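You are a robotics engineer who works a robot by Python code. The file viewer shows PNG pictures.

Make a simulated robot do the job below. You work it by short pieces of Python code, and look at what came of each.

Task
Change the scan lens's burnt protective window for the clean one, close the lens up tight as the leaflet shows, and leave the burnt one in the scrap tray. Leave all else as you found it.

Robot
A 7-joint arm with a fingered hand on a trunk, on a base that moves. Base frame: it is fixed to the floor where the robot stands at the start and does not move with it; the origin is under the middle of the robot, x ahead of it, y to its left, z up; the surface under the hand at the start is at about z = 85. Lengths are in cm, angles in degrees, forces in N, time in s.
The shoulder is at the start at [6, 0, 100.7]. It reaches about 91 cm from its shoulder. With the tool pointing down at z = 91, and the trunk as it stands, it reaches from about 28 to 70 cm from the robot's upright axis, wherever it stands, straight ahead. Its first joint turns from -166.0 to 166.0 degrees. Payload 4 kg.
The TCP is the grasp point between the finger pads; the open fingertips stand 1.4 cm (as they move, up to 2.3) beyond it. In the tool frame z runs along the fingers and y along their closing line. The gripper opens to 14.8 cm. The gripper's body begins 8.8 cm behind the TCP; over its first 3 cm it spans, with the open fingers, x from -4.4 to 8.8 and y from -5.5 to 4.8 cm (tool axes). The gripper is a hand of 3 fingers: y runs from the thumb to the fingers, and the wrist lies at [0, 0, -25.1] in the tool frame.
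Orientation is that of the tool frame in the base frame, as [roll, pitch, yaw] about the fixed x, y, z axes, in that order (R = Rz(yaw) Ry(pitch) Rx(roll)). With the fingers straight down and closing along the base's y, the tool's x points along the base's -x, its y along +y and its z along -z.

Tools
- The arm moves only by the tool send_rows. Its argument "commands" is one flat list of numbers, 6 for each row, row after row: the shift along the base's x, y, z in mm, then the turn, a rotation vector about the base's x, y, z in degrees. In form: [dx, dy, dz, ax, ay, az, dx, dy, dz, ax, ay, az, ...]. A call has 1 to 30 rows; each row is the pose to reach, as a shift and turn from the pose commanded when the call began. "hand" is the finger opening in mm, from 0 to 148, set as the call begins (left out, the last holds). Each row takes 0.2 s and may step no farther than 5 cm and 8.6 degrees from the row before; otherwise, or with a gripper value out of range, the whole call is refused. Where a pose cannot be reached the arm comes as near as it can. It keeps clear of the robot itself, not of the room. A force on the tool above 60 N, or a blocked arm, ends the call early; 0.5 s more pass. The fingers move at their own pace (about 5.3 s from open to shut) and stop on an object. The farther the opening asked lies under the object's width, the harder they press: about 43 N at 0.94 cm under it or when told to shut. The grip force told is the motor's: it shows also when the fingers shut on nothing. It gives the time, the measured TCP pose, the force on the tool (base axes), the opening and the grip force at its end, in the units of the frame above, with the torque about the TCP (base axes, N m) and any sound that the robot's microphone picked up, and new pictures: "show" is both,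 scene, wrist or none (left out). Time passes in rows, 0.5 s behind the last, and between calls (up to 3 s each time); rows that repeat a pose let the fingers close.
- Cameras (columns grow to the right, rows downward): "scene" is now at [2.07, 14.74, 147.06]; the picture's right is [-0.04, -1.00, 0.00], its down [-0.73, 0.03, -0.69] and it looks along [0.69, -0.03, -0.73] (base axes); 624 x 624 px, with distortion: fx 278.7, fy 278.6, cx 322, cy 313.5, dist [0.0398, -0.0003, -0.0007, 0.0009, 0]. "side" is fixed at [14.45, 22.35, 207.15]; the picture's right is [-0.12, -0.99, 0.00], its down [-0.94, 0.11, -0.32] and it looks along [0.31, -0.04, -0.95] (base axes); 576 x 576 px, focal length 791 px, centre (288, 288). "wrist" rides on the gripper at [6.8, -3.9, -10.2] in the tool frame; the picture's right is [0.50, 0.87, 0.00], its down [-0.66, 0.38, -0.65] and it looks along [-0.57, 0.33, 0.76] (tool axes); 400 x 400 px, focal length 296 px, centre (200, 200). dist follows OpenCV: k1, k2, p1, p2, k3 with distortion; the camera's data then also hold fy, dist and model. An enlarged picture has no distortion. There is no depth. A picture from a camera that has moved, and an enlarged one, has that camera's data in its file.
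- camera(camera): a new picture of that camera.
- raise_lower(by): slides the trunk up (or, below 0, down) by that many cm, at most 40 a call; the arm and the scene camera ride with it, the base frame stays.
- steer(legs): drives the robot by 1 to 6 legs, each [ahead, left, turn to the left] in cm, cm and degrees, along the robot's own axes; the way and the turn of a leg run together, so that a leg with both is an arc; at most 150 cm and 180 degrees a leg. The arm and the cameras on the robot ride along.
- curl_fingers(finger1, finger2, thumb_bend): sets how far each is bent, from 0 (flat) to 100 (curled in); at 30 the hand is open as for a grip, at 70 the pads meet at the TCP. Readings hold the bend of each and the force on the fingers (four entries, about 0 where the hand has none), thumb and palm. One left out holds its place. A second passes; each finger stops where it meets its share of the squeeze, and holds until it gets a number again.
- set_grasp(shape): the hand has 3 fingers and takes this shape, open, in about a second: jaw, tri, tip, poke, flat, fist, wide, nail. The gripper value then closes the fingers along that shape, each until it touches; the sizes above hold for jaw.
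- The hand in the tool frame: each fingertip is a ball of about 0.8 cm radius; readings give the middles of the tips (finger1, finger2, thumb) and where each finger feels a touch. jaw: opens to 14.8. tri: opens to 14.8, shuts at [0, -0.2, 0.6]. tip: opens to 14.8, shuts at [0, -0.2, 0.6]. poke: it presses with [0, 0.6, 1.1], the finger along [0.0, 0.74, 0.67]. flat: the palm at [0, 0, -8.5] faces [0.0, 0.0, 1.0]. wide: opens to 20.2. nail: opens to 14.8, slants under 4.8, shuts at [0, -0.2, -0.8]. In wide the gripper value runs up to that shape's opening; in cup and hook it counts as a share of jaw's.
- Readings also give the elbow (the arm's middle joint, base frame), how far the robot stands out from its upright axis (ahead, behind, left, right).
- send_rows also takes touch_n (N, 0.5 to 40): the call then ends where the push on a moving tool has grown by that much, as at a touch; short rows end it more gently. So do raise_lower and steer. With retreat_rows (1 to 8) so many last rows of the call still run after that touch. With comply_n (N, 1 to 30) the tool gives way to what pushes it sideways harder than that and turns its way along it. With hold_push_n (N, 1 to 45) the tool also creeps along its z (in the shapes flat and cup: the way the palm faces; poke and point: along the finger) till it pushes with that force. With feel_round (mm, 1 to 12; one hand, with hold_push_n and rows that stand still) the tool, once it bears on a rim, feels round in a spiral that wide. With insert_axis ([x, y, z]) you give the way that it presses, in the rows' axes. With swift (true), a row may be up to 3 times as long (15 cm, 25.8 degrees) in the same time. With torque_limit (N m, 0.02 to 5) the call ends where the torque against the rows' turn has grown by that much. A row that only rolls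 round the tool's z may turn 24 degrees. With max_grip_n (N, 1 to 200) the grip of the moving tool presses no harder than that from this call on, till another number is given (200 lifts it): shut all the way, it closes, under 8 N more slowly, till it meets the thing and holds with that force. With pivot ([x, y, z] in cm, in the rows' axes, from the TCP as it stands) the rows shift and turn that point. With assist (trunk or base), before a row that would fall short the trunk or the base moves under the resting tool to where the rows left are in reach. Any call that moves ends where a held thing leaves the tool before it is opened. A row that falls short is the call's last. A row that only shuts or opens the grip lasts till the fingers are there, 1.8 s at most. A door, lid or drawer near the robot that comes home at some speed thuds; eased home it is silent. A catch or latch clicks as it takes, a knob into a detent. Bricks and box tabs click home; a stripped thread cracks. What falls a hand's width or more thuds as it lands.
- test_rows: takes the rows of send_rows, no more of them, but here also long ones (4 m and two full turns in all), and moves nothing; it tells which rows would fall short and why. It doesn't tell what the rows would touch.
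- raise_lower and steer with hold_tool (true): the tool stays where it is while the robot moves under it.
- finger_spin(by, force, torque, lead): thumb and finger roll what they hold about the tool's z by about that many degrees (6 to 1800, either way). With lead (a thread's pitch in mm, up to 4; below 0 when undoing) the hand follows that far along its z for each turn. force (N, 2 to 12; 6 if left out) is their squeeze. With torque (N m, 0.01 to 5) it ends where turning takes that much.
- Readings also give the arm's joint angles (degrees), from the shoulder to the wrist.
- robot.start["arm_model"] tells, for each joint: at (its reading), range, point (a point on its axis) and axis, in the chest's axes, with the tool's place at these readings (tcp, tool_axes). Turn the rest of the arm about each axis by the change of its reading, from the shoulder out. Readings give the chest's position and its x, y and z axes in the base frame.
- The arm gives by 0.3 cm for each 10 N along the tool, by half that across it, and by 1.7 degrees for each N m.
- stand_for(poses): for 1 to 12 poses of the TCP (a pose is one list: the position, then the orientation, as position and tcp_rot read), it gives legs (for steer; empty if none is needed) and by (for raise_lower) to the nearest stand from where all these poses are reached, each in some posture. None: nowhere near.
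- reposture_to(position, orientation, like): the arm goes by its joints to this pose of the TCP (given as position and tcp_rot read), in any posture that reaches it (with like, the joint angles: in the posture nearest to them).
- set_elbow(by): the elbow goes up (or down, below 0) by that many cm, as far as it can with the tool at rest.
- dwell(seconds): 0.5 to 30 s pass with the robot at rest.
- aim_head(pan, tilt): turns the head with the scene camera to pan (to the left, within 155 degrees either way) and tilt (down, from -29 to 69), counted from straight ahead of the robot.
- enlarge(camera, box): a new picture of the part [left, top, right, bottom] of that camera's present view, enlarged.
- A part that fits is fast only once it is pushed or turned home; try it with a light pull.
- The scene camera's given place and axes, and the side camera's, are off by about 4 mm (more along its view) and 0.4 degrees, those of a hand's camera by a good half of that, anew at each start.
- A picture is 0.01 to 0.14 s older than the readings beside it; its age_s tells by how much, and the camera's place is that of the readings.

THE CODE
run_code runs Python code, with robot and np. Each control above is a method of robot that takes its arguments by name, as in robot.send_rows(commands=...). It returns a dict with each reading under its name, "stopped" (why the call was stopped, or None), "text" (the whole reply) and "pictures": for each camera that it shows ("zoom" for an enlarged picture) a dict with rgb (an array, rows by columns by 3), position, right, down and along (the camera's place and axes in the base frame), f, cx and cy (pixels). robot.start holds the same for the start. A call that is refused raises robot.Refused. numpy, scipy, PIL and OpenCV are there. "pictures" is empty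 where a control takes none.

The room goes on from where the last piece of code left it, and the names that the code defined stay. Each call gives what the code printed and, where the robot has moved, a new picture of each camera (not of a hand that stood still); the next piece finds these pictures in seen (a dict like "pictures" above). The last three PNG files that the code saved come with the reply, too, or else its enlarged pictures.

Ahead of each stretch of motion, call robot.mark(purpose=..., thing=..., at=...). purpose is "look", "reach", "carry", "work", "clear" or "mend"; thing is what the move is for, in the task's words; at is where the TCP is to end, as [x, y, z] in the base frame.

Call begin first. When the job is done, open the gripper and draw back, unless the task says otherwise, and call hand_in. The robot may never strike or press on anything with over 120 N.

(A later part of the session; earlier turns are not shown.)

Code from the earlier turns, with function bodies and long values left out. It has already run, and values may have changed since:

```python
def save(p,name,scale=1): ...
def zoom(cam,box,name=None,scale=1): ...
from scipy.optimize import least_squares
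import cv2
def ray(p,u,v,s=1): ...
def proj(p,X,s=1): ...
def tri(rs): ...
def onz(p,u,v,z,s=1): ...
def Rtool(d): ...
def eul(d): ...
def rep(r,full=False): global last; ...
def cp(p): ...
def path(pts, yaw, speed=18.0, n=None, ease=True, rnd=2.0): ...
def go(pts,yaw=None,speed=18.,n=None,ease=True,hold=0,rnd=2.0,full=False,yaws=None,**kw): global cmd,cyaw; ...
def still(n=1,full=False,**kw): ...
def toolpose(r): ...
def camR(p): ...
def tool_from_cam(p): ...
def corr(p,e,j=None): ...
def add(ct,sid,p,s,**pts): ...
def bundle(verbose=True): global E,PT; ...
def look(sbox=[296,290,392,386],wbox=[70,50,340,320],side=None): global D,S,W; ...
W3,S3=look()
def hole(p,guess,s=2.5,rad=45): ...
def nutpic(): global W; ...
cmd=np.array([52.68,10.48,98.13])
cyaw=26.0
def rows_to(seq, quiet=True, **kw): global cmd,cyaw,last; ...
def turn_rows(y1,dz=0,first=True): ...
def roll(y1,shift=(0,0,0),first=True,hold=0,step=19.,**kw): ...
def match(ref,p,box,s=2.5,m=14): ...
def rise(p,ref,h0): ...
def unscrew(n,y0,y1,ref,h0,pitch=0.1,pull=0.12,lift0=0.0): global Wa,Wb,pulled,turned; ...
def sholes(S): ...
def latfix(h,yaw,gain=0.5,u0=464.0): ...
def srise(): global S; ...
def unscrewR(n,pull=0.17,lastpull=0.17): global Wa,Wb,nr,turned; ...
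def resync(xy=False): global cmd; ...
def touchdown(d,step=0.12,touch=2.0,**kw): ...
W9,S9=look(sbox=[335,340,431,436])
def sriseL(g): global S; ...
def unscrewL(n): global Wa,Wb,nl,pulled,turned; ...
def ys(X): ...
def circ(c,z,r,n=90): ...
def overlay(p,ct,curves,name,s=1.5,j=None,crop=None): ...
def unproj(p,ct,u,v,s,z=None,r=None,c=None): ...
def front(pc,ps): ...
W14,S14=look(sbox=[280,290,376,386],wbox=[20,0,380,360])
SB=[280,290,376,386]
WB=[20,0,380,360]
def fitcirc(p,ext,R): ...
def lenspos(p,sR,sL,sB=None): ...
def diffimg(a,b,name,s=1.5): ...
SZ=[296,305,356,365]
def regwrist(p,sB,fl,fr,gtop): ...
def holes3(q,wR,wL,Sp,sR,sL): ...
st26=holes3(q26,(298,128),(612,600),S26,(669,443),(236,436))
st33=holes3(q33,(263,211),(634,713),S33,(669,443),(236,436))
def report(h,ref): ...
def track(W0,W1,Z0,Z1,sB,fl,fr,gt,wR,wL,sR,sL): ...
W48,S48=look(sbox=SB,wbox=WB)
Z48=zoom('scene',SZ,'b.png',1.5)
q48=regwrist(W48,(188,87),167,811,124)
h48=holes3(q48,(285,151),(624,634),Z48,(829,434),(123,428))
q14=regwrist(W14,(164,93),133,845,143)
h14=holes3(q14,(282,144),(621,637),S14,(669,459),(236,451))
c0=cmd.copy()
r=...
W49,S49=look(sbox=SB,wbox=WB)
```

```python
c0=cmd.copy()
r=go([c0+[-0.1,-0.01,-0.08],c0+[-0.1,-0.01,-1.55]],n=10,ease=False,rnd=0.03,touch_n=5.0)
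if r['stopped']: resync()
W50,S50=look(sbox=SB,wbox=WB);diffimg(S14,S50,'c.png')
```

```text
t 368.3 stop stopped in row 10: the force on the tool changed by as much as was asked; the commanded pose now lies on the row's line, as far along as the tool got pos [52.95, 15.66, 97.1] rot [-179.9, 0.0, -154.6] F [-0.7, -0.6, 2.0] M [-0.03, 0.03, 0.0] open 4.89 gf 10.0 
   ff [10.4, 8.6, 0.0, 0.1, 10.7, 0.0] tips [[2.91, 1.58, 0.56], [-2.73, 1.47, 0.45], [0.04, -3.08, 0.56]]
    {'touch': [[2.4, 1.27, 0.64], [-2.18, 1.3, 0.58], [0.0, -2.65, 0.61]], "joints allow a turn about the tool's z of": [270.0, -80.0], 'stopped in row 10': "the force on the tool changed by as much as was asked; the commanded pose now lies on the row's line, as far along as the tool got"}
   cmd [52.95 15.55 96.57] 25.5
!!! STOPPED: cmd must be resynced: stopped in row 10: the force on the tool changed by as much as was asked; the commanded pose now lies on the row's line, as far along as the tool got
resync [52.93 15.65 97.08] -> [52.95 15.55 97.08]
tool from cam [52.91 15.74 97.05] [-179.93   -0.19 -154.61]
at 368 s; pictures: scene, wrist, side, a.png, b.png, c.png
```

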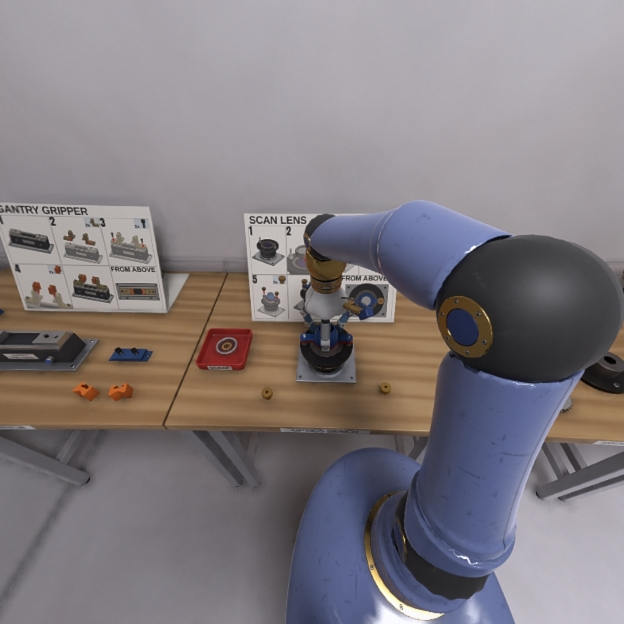

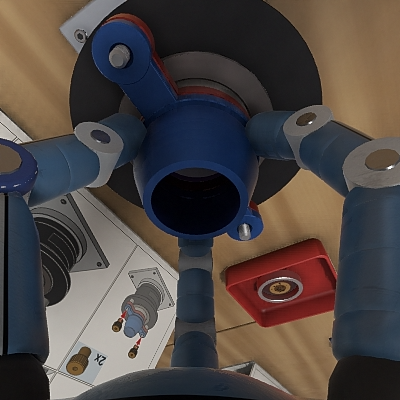

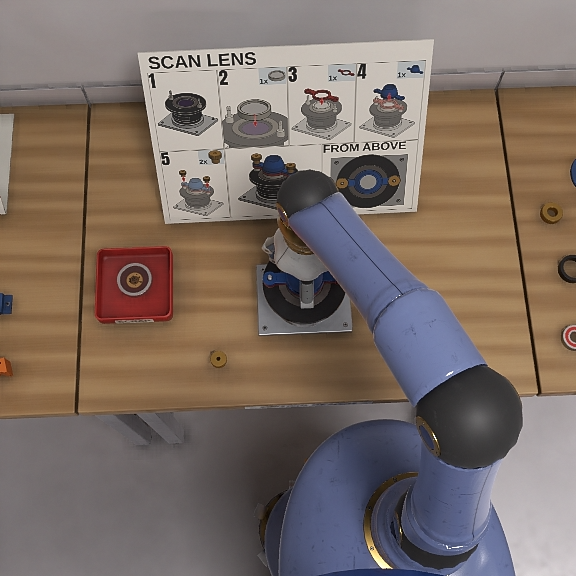

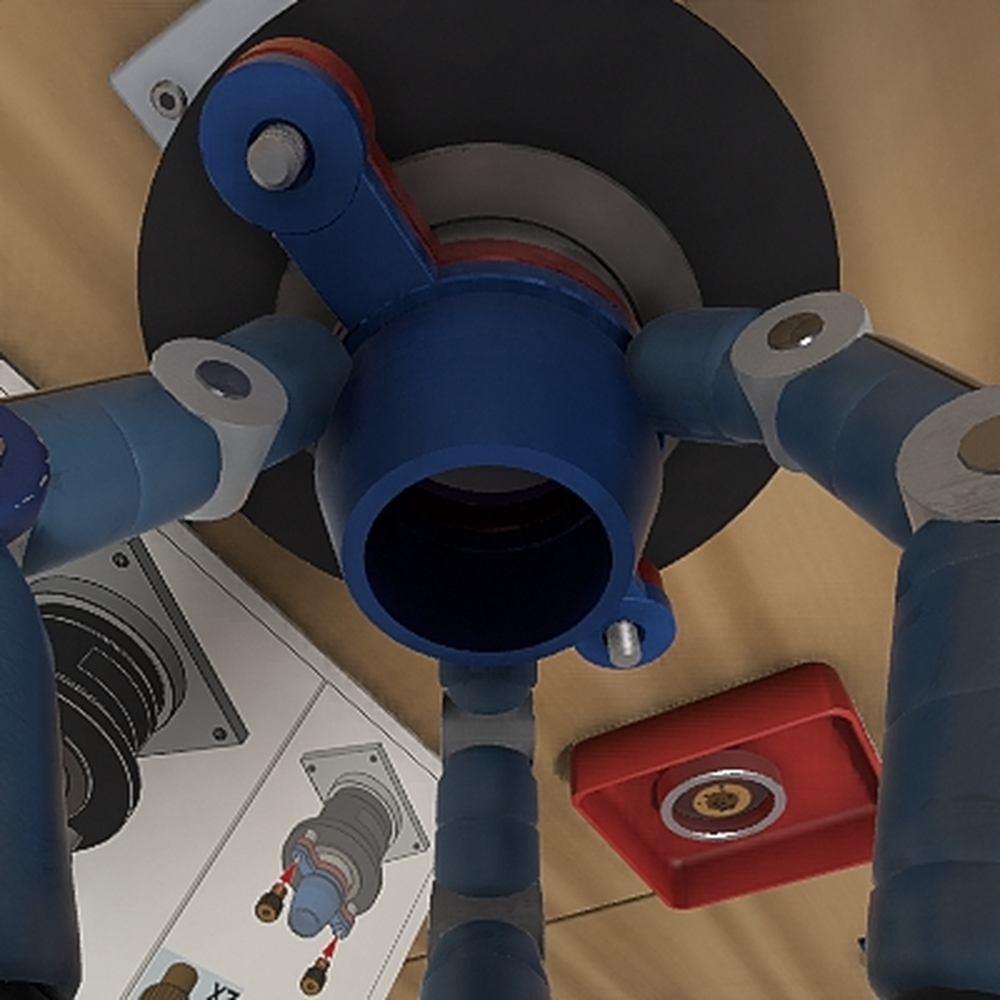

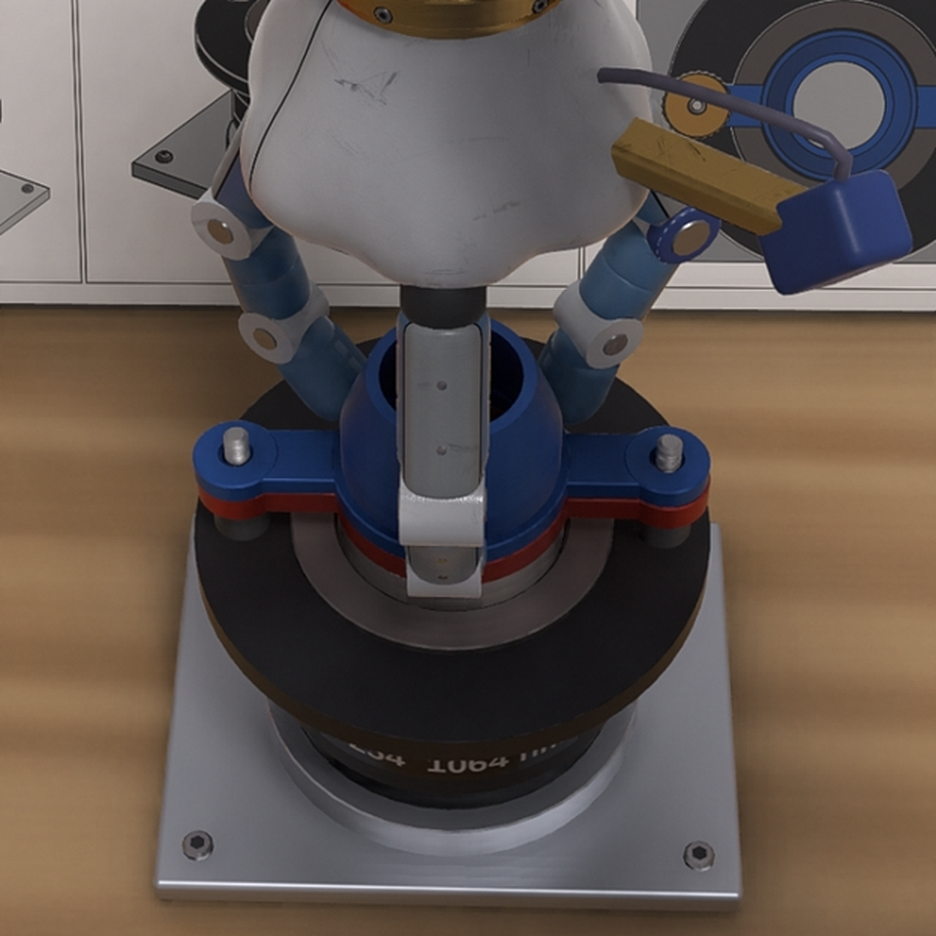

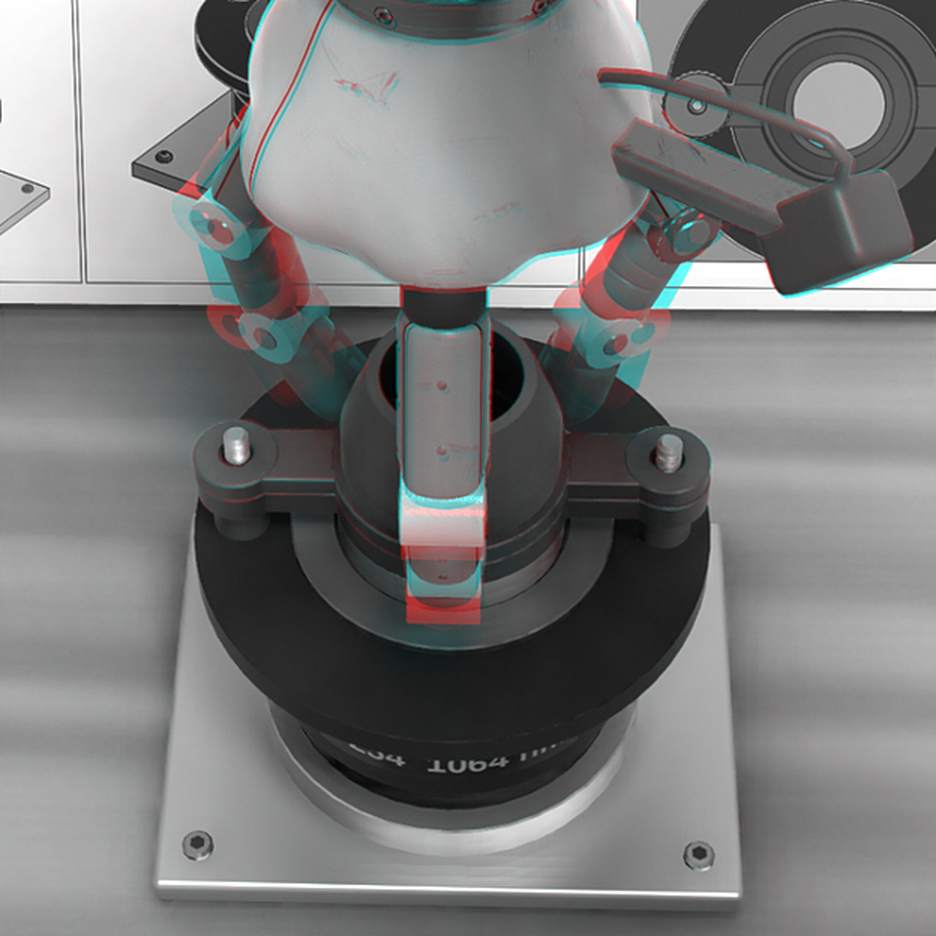

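```python
robot.mark(purpose='clear',thing='blue nozzle',at=[52.5,14.8,101.2])
c0=cmd.copy()
r=rows_to([(c0,cyaw)]+[(c0+d,cyaw) for d in ([0,0,0.5],[0,0,1.6],[0,0,2.9],[-0.1,-0.2,3.8],[-0.4,-0.7,4.1])],hand=63)
robot.mark(purpose='reach',thing='right thumb nut',at=[44,2,87.35])
r=go([[47,6.5,101],[44,2,95],[44,2,87.42]],yaw=-2,speed=16,hand=37)
W51,S51=look(sbox=[335,340,431,436]);print(hole(W51,(464,470)))
Snoz=zoom('scene',SZ,'c.png',1.5);SnozB=zoom('scene',[296,290,392,386]);Dnoz=zoom('side',[253,233,357,337])
```

```text
t370.8 pos[52.58, 14.9, 101.23] yaw-154.5 F[0.0, 0.2, 0.1] M[0.02, 0.02, -0.01] op6.32 ff[0.0, 0.0, 0.0]  
t 373.5 stop None pos [43.95, 2.18, 87.24] rot [179.8, 0.1, 178.3] F [-0.7, -0.2, 0.8] M [0.01, 0.02, 0.01] open 3.67 gf 0.0 
   ff [0.0, 0.0, 0.0, 0.0, 0.0, 0.0] tips [[2.27, 1.31, 0.54], [-2.32, 1.24, 0.57], [-0.02, -2.66, 0.61]]
    {"joints allow a turn about the tool's z of": [260.0, -80.0]}
   cmd [44.    2.   87.42] -2.0
tool from cam [43.96  2.15 87.29] [179.81   0.1  178.34]
(array([461.3 , 475.06]), np.int64(335))
at 374 s; pictures: scene, wrist, side, a.png, b.png, c.png
```

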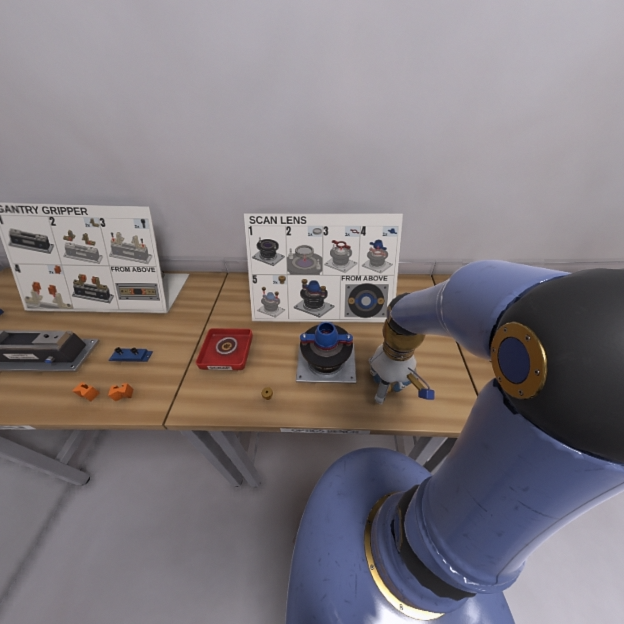

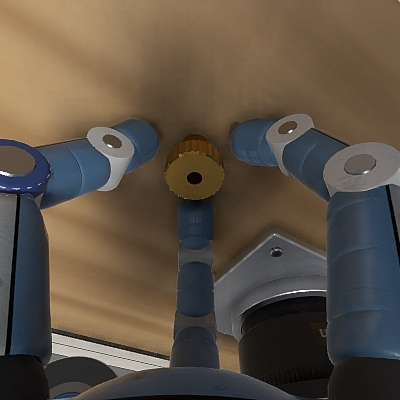

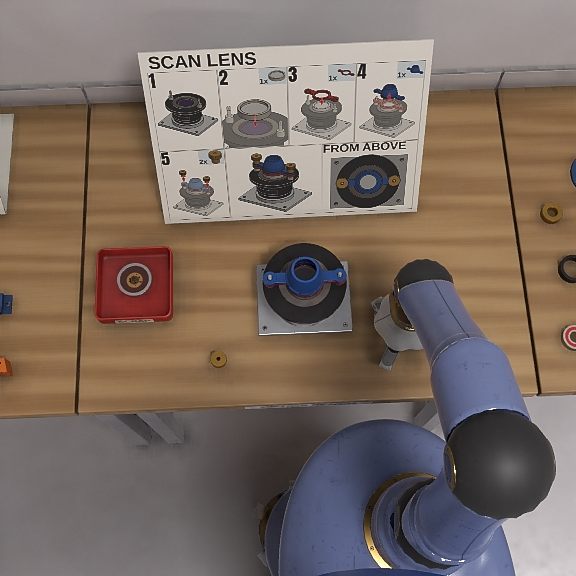

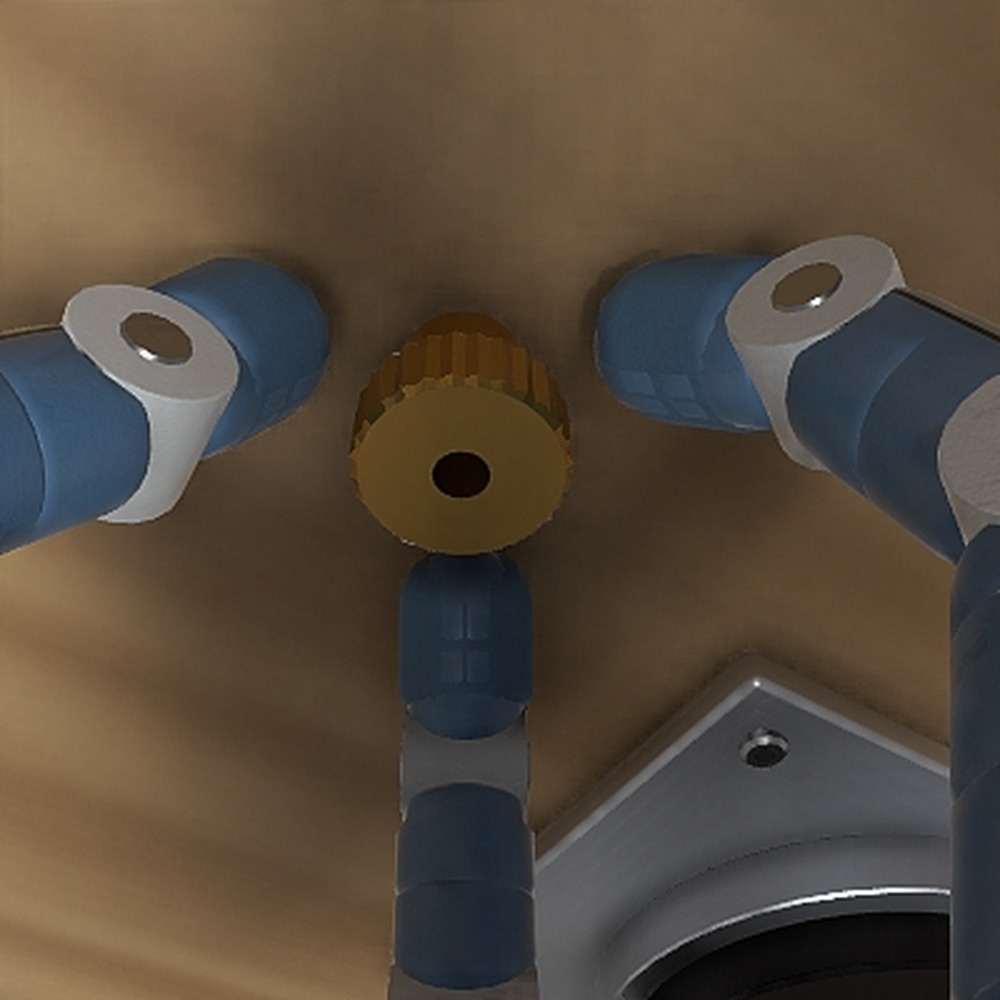

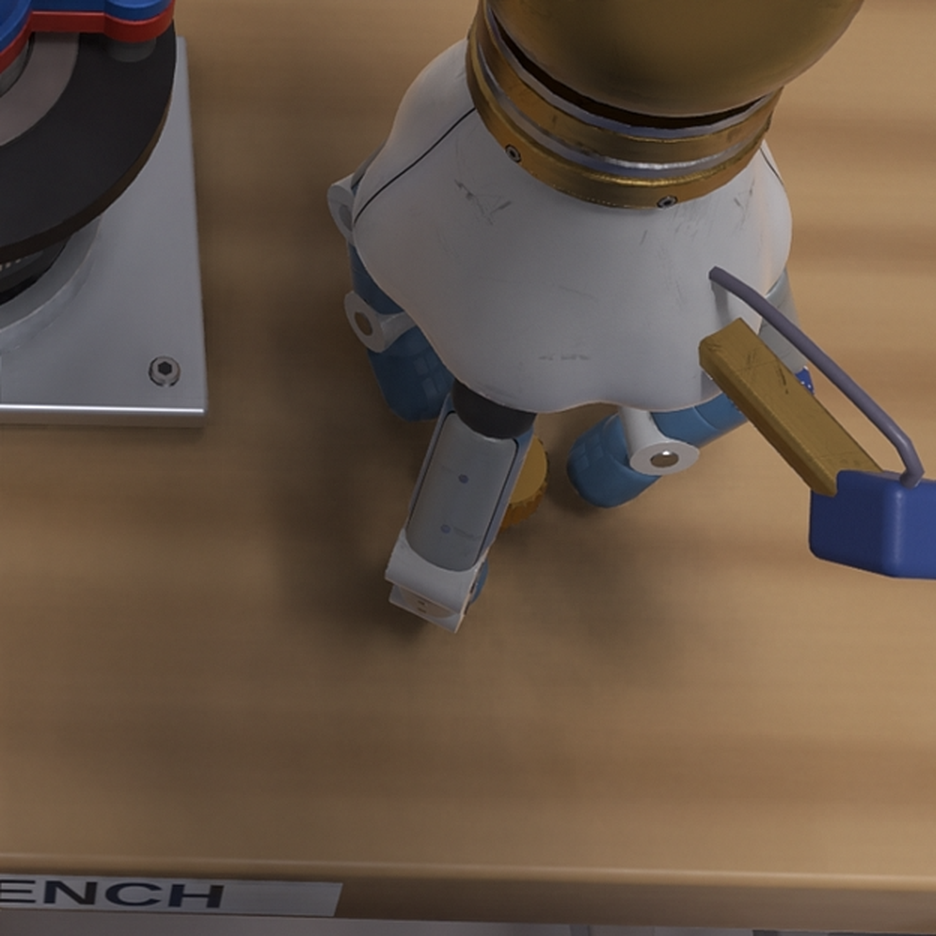

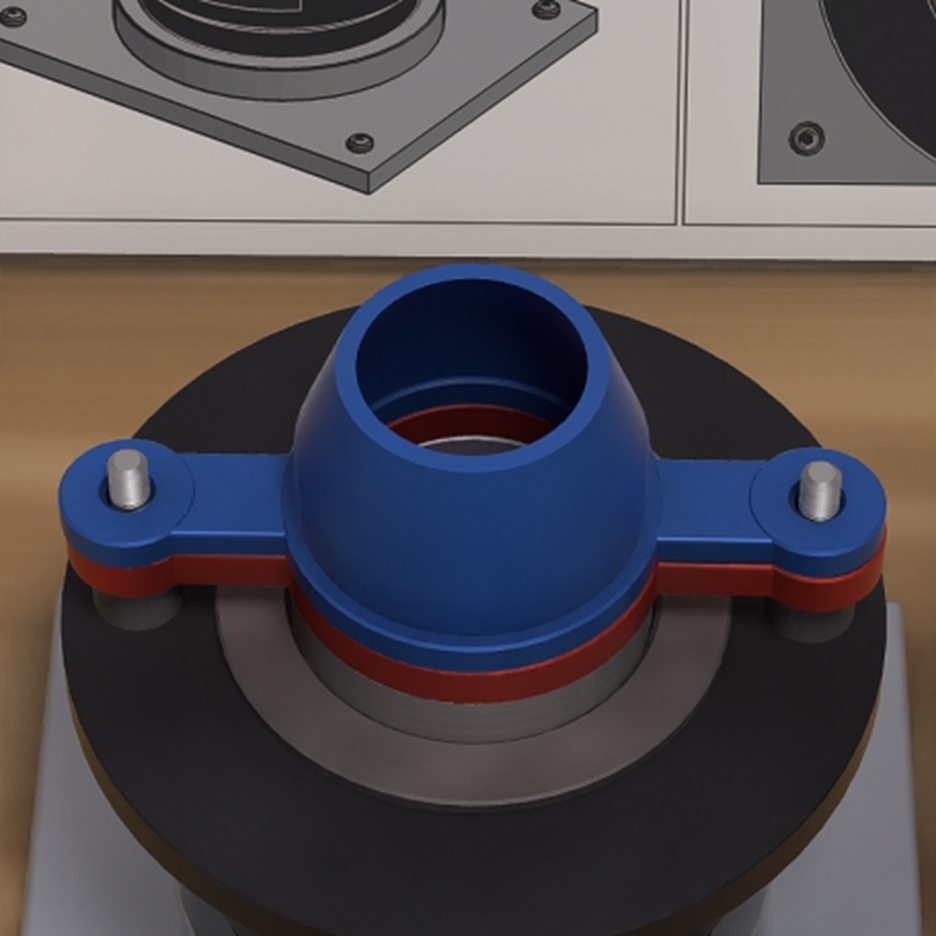

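```python
r=still(3,hand=0,max_grip_n=11)
W52,S52=look(sbox=[335,340,431,436]);print(hole(W52,(464,470)))
diffimg(W9,W52,'b.png',2.5)
```

```text
t 375.1 stop None pos [43.94, 2.19, 87.25] rot [179.8, 0.1, 178.3] F [-0.5, 0.1, -0.8] M [-0.01, 0.01, 0.0] open 1.95 gf 10.7 
   ff [10.7, 10.6, 0.1, 0.0, 10.7, 0.0] tips [[1.47, 0.91, 0.58], [-1.52, 0.92, 0.62], [0.05, -1.77, 0.68]]
    {'mean force': [0.17, -0.09, 0.4], 'touch': [[1.09, 0.61, 0.63], [-1.04, 0.57, 0.66], [0.03, -1.22, 0.72]], "joints allow a turn about the tool's z of": [260.0, -80.0]}
tool from cam [43.95  2.15 87.3 ] [179.81   0.12 178.34]
(array([460.33, 475.23]), np.int64(338))
at 375 s; pictures: scene, wrist, side, a.png, b.png
```

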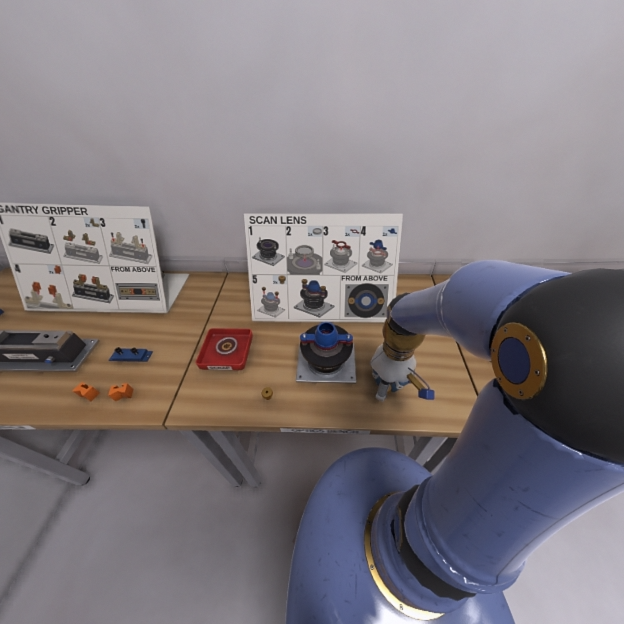

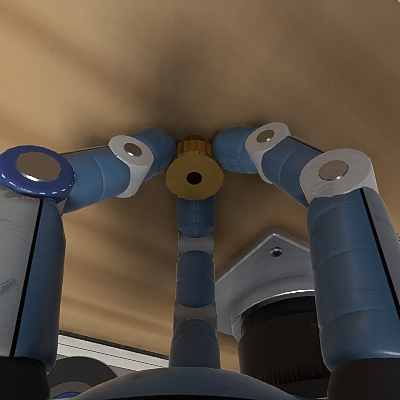

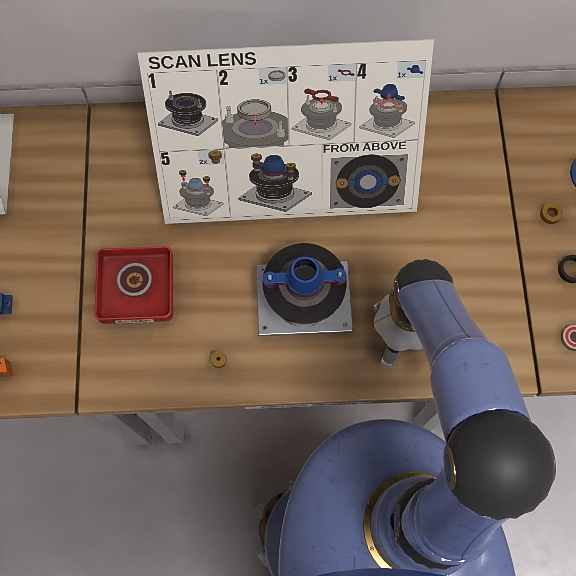

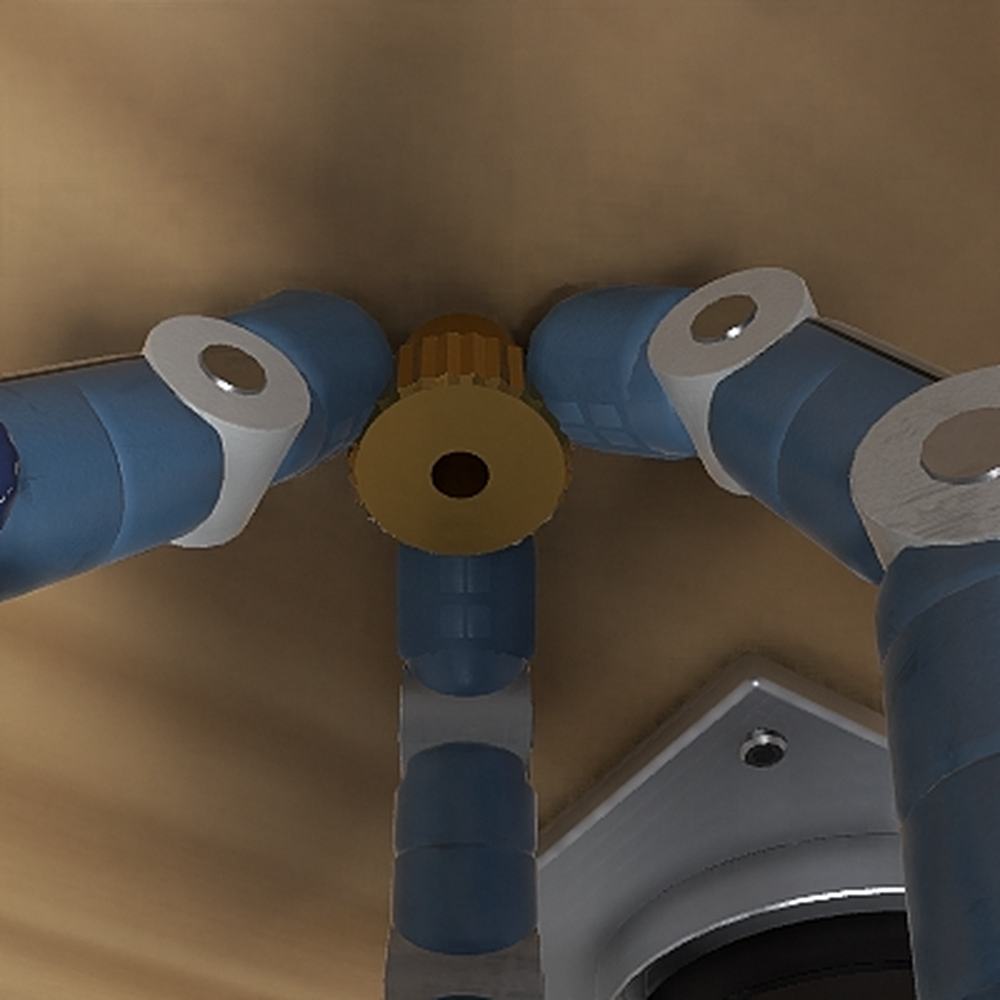

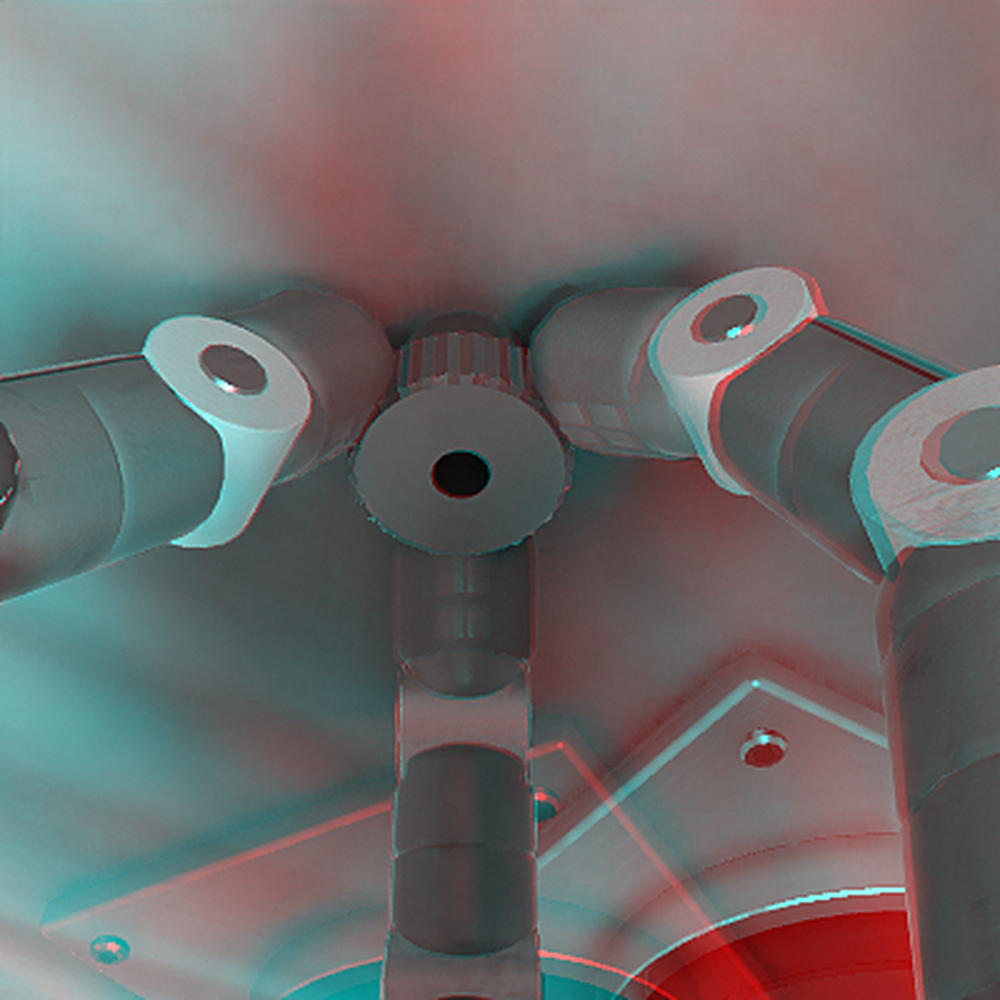

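```python
robot.mark(purpose='carry',thing='right thumb nut (onto its stud)',at=[52.63,10.42,98.6])
r=go([[44,2,95],[49,6.5,101.2],[52.65,10.40,101.2],[52.65,10.40,99.25]],yaw=-4,speed=17)
W53,S53=look();print(hole(W53,(464,470)))
Z53=zoom('scene',SZ,'c.png',1.5)
```

```text
t 377.7 stop None pos [52.61, 10.47, 99.04] rot [-179.8, -0.2, 176.3] F [-0.6, -0.2, 0.1] M [-0.01, 0.0, -0.01] open 1.96 gf 11.1 
   ff [10.5, 10.6, 0.1, 0.0, 10.7, 0.1] tips [[1.47, 0.91, 0.58], [-1.52, 0.92, 0.62], [0.05, -1.77, 0.68]]
    {'touch': [[1.18, 0.64, 0.57], [-1.01, 0.57, 0.62], [-0.03, -1.35, 0.62]], "joints allow a turn about the tool's z of": [240.0, -100.0]}
   cmd [52.65 10.4  99.25] -4.0
tool from cam [52.48 10.56 99.15] [-179.88   -0.25  176.19]
(array([459.29, 475.84]), np.int64(341))
at 378 s; pictures: scene, wrist, side, a.png, b.png, c.png
```

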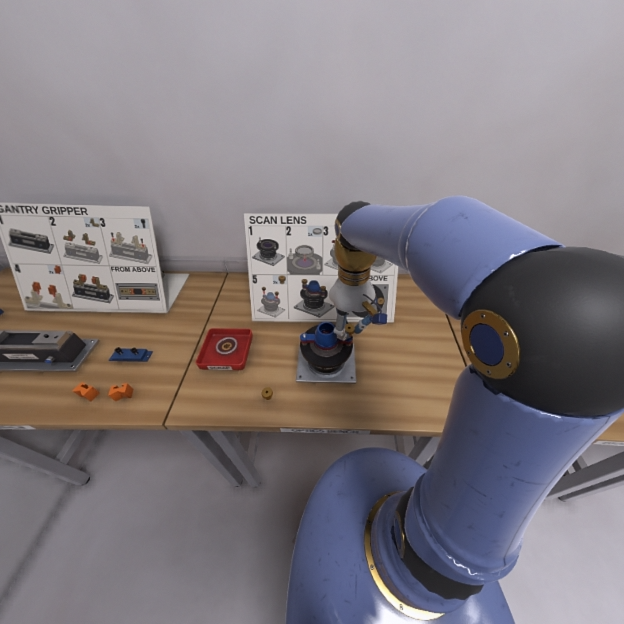

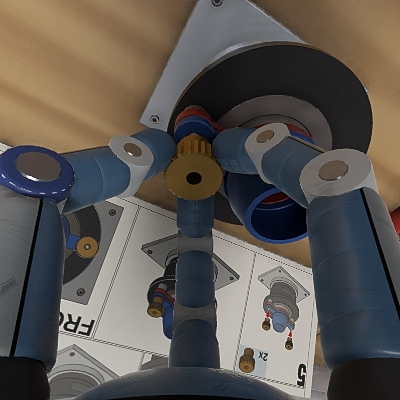

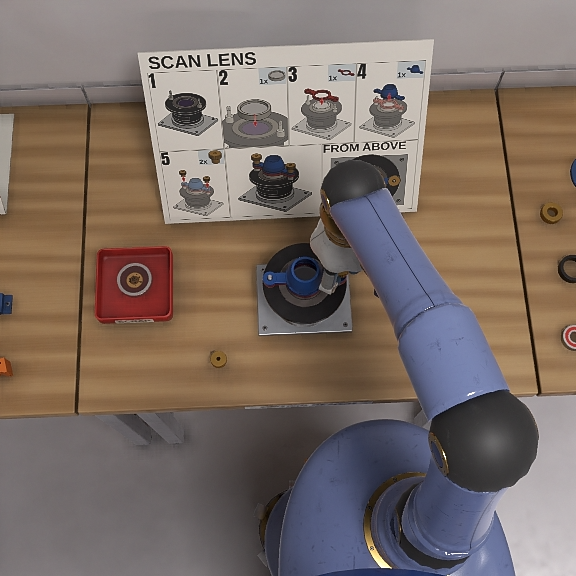

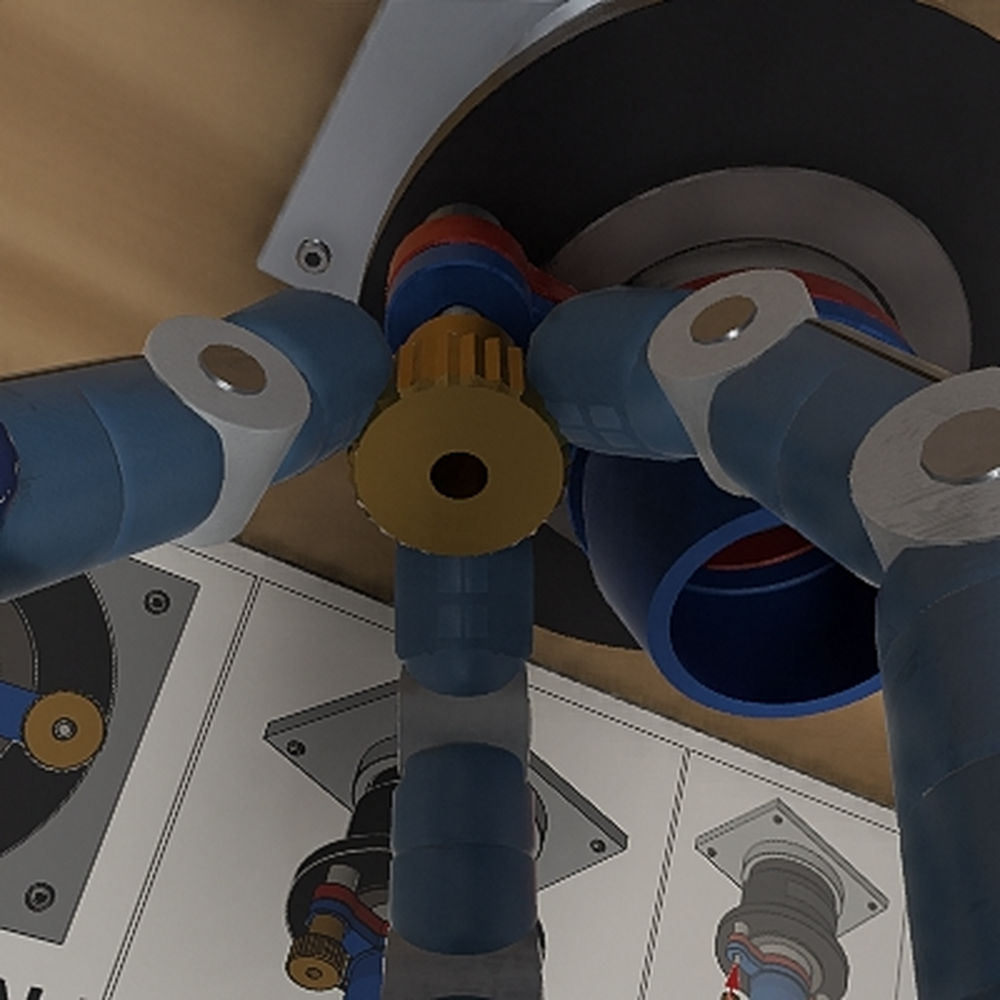

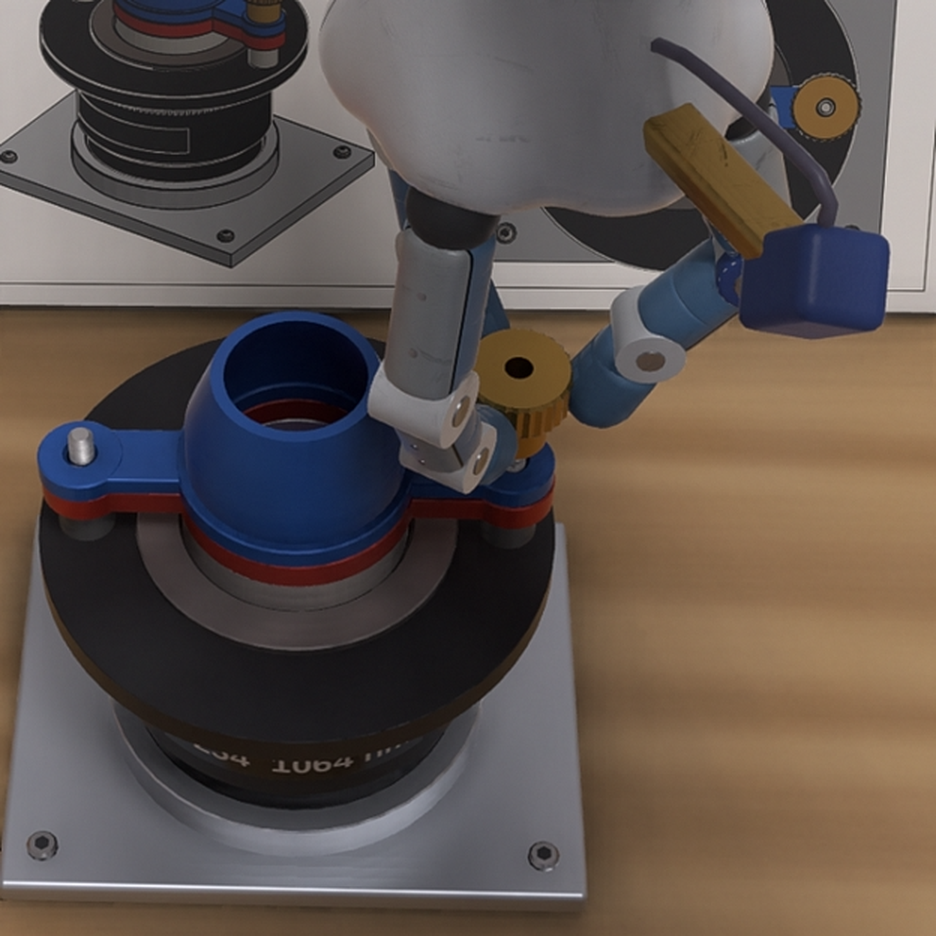

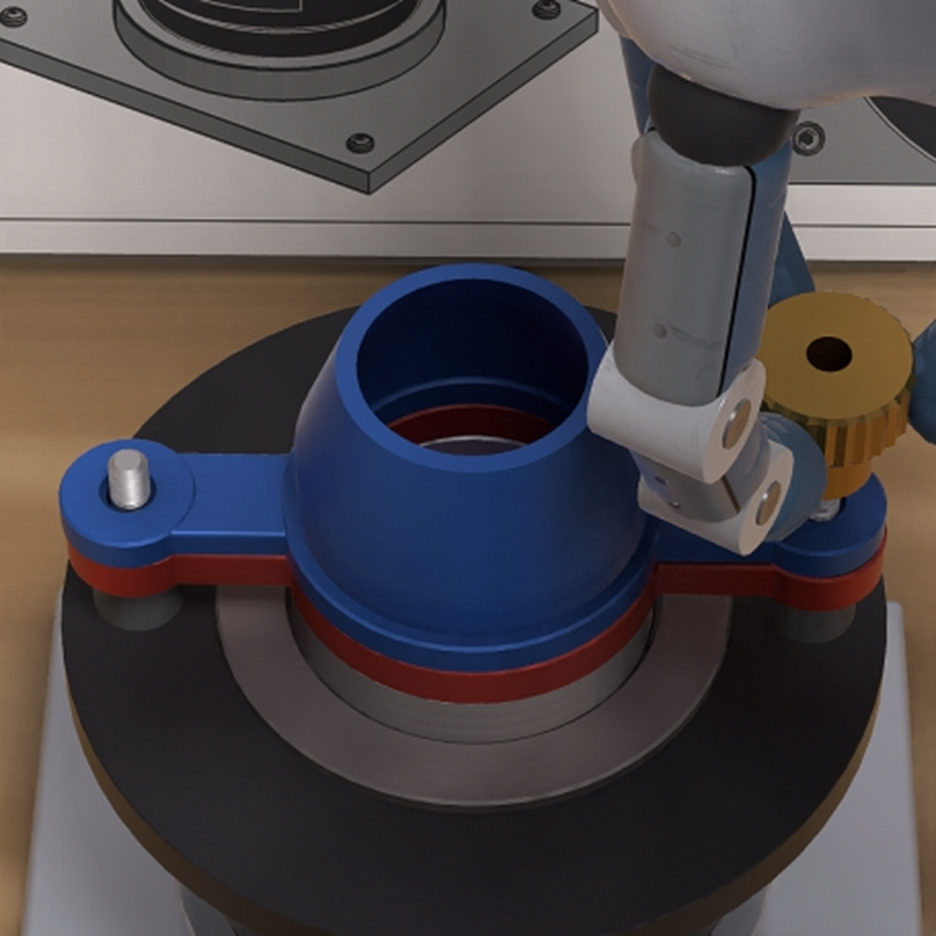

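```python
def relreg(Wr,Wn,feats):
    # feats: (u,v,z,half) of fixed lens features in the reference wrist picture; gives both corrected cameras in one frame
    qr=corr(Wr,E['wrist']);qn=corr(Wn,E['wrist']);X=[];U=[]
    for u,v,z,h in feats:
        P_=unproj(Wr,'wrist',u,v,2.5,z=z)
        # warp reference to the new view by the plane z, then match
        G=np.array([P_+[a,b,0] for a in (-1,1) for b in (-1,1)])
        H=cv2.getPerspectiveTransform((proj(qr,G)-0.5).astype(np.float32),(proj(qn,G)-0.5).astype(np.float32))
        wa=cv2.warpPerspective(np.asarray(Wr['rgb']).astype(np.uint8),H,(400,400));c=proj(qn,P_,2.5)
        d=match({'rgb':wa},Wn,(c[0]-h[0],c[1]-h[1],c[0]+h[0],c[1]+h[1]),m=9);X.append(P_);U.append(c+d)
    def f(x): return np.r_[(proj(corr(Wn,E['wrist'],x),np.array(X),2.5)-U).ravel()/0.7,x[3:]/0.1,x[:3]/0.15]
    s=least_squares(f,np.zeros(6));print('  rel',s.x,s.fun[:-6]*0.7);return qr,corr(Wn,E['wrist'],s.x)
FR=[(313,268,85.73,(28,28)),(468,224,93.0,(40,9)),(790,180,93.35,(120,18)),(154,620,87,(25,25))]
def nutoff(Wr,Sr,Wn,Sn,feats,g0,g1):
    qr,qn=relreg(Wr,Wn,feats);ds=match(Sr,Sn,(500,820,580,890),s=1.5,m=5);c=corr(Sr,E['scene'])
    a=tri([ray(qr,*hole(Wr,(464,466))[0],2.5),ray(c,*hole(Sr,g0,1.5,22)[0],1.5)])
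    b=tri([ray(qn,*hole(Wn,(464,470))[0],2.5),ray(c,*(hole(Sn,g1,1.5,22)[0]-ds),1.5)])
    print('tri',b[0]-a[0],a[1][0],b[1][0],'hand moved',qn['position']-qr['position'])
    p0=onz(c,*hole(Sr,g0,1.5,22)[0],98.04,1.5);w0=onz(qr,*hole(Wr,(464,466))[0],98.04,2.5)
    for dz in (0.7,0.8,0.9,1.0,1.1): print(dz,'scene',onz(c,*(hole(Sn,g1,1.5,22)[0]-ds),98.04+dz,1.5)-p0,'wrist',onz(qn,*hole(Wn,(464,470))[0],98.04+dz,2.5)-w0)
nutoff(W3,S3,W53,S53,FR[:3],(519,394),(519,368))
```

```text
rel [ 0.06 -0.06  0.02 -0.04 -0.03  0.01] [-0.21  0.04  0.21  0.21 -0.09 -0.22]
tri [0.01 0.06 0.98] [0.02 0.01 0.01] [0.02 0.01 0.01] hand moved [-0.16 -0.01  0.96]
0.7 scene [0.24 0.02 0.7 ] wrist [0.2  0.14 0.7 ]
0.8 scene [0.16 0.03 0.8 ] wrist [0.13 0.11 0.8 ]
0.9 scene [0.07 0.05 0.9 ] wrist [0.06 0.08 0.9 ]
1.0 scene [-0.01  0.06  1.  ] wrist [-0.    0.05  1.  ]
1.1 scene [-0.1   0.08  1.1 ] wrist [-0.07  0.02  1.1 ]
at 378 s; pictures: none, as the robot has not moved
```

```python
c0=cmd.copy()
r=go([c0+[-0.01,-0.055,-0.04],c0+[-0.01,-0.055,-1.0]],n=11,ease=False,rnd=0.02,touch_n=3.5)
if r['stopped']: resync()
W54,S54=look();print(hole(W54,(464,470)))
nutoff(W3,S3,W54,S54,FR[:3],(519,394),(520,382))
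```

```text
t 380.1 stop stopped in row 9: the force on the tool changed by as much as was asked; the commanded pose now lies on the row's line, as far along as the tool got pos [52.64, 10.53, 98.53] rot [-179.9, -0.2, 176.3] F [-2.5, 1.7, 0.6] M [-0.01, 0.02, 0.02] open 1.98 gf 11.2 
   ff [12.3, 10.4, 0.0, 0.0, 10.1, 0.1] tips [[1.47, 0.91, 0.58], [-1.52, 0.92, 0.62], [0.05, -1.77, 0.68]]
    {'touch': [[1.05, 0.58, 0.62], [-1.07, 0.63, 0.66], [-0.05, -1.29, 0.55]], "joints allow a turn about the tool's z of": [240.0, -100.0], 'stopped in row 9': "the force on the tool changed by as much as was asked; the commanded pose now lies on the row's line, as far along as the tool got"}
   cmd [52.64 10.35 98.25] -4.0
!!! STOPPED: cmd must be resynced: stopped in row 9: the force on the tool changed by as much as was asked; the commanded pose now lies on the row's line, as far along as the tool got
resync [52.54 10.49 98.49] -> [52.64 10.35 98.49]
tool from cam [52.43 10.55 98.44] [-179.82   -0.23  176.34]
(array([461.  , 477.74]), np.int64(339))
  rel [ 0.11 -0.12  0.1  -0.04 -0.05 -0.06] [-0.41  0.16  0.26 -0.33 -0.03  0.24]
tri [-0.03 -0.    0.42] [0.02 0.01 0.01] [0.02 0.01 0.02] hand moved [-0.16 -0.07  0.33]
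0.7 scene [-0.26  0.04  0.7 ] wrist [-0.21 -0.09  0.7 ]
0.8 scene [-0.35  0.05  0.8 ] wrist [-0.27 -0.12  0.8 ]
0.9 scene [-0.43  0.07  0.9 ] wrist [-0.34 -0.15  0.9 ]
1.0 scene [-0.52  0.08  1.  ] wrist [-0.41 -0.18  1.  ]
1.1 scene [-0.6  0.1  1.1] wrist [-0.48 -0.21  1.1 ]
at 380 s; pictures: scene, wrist, side, a.png, b.png
```

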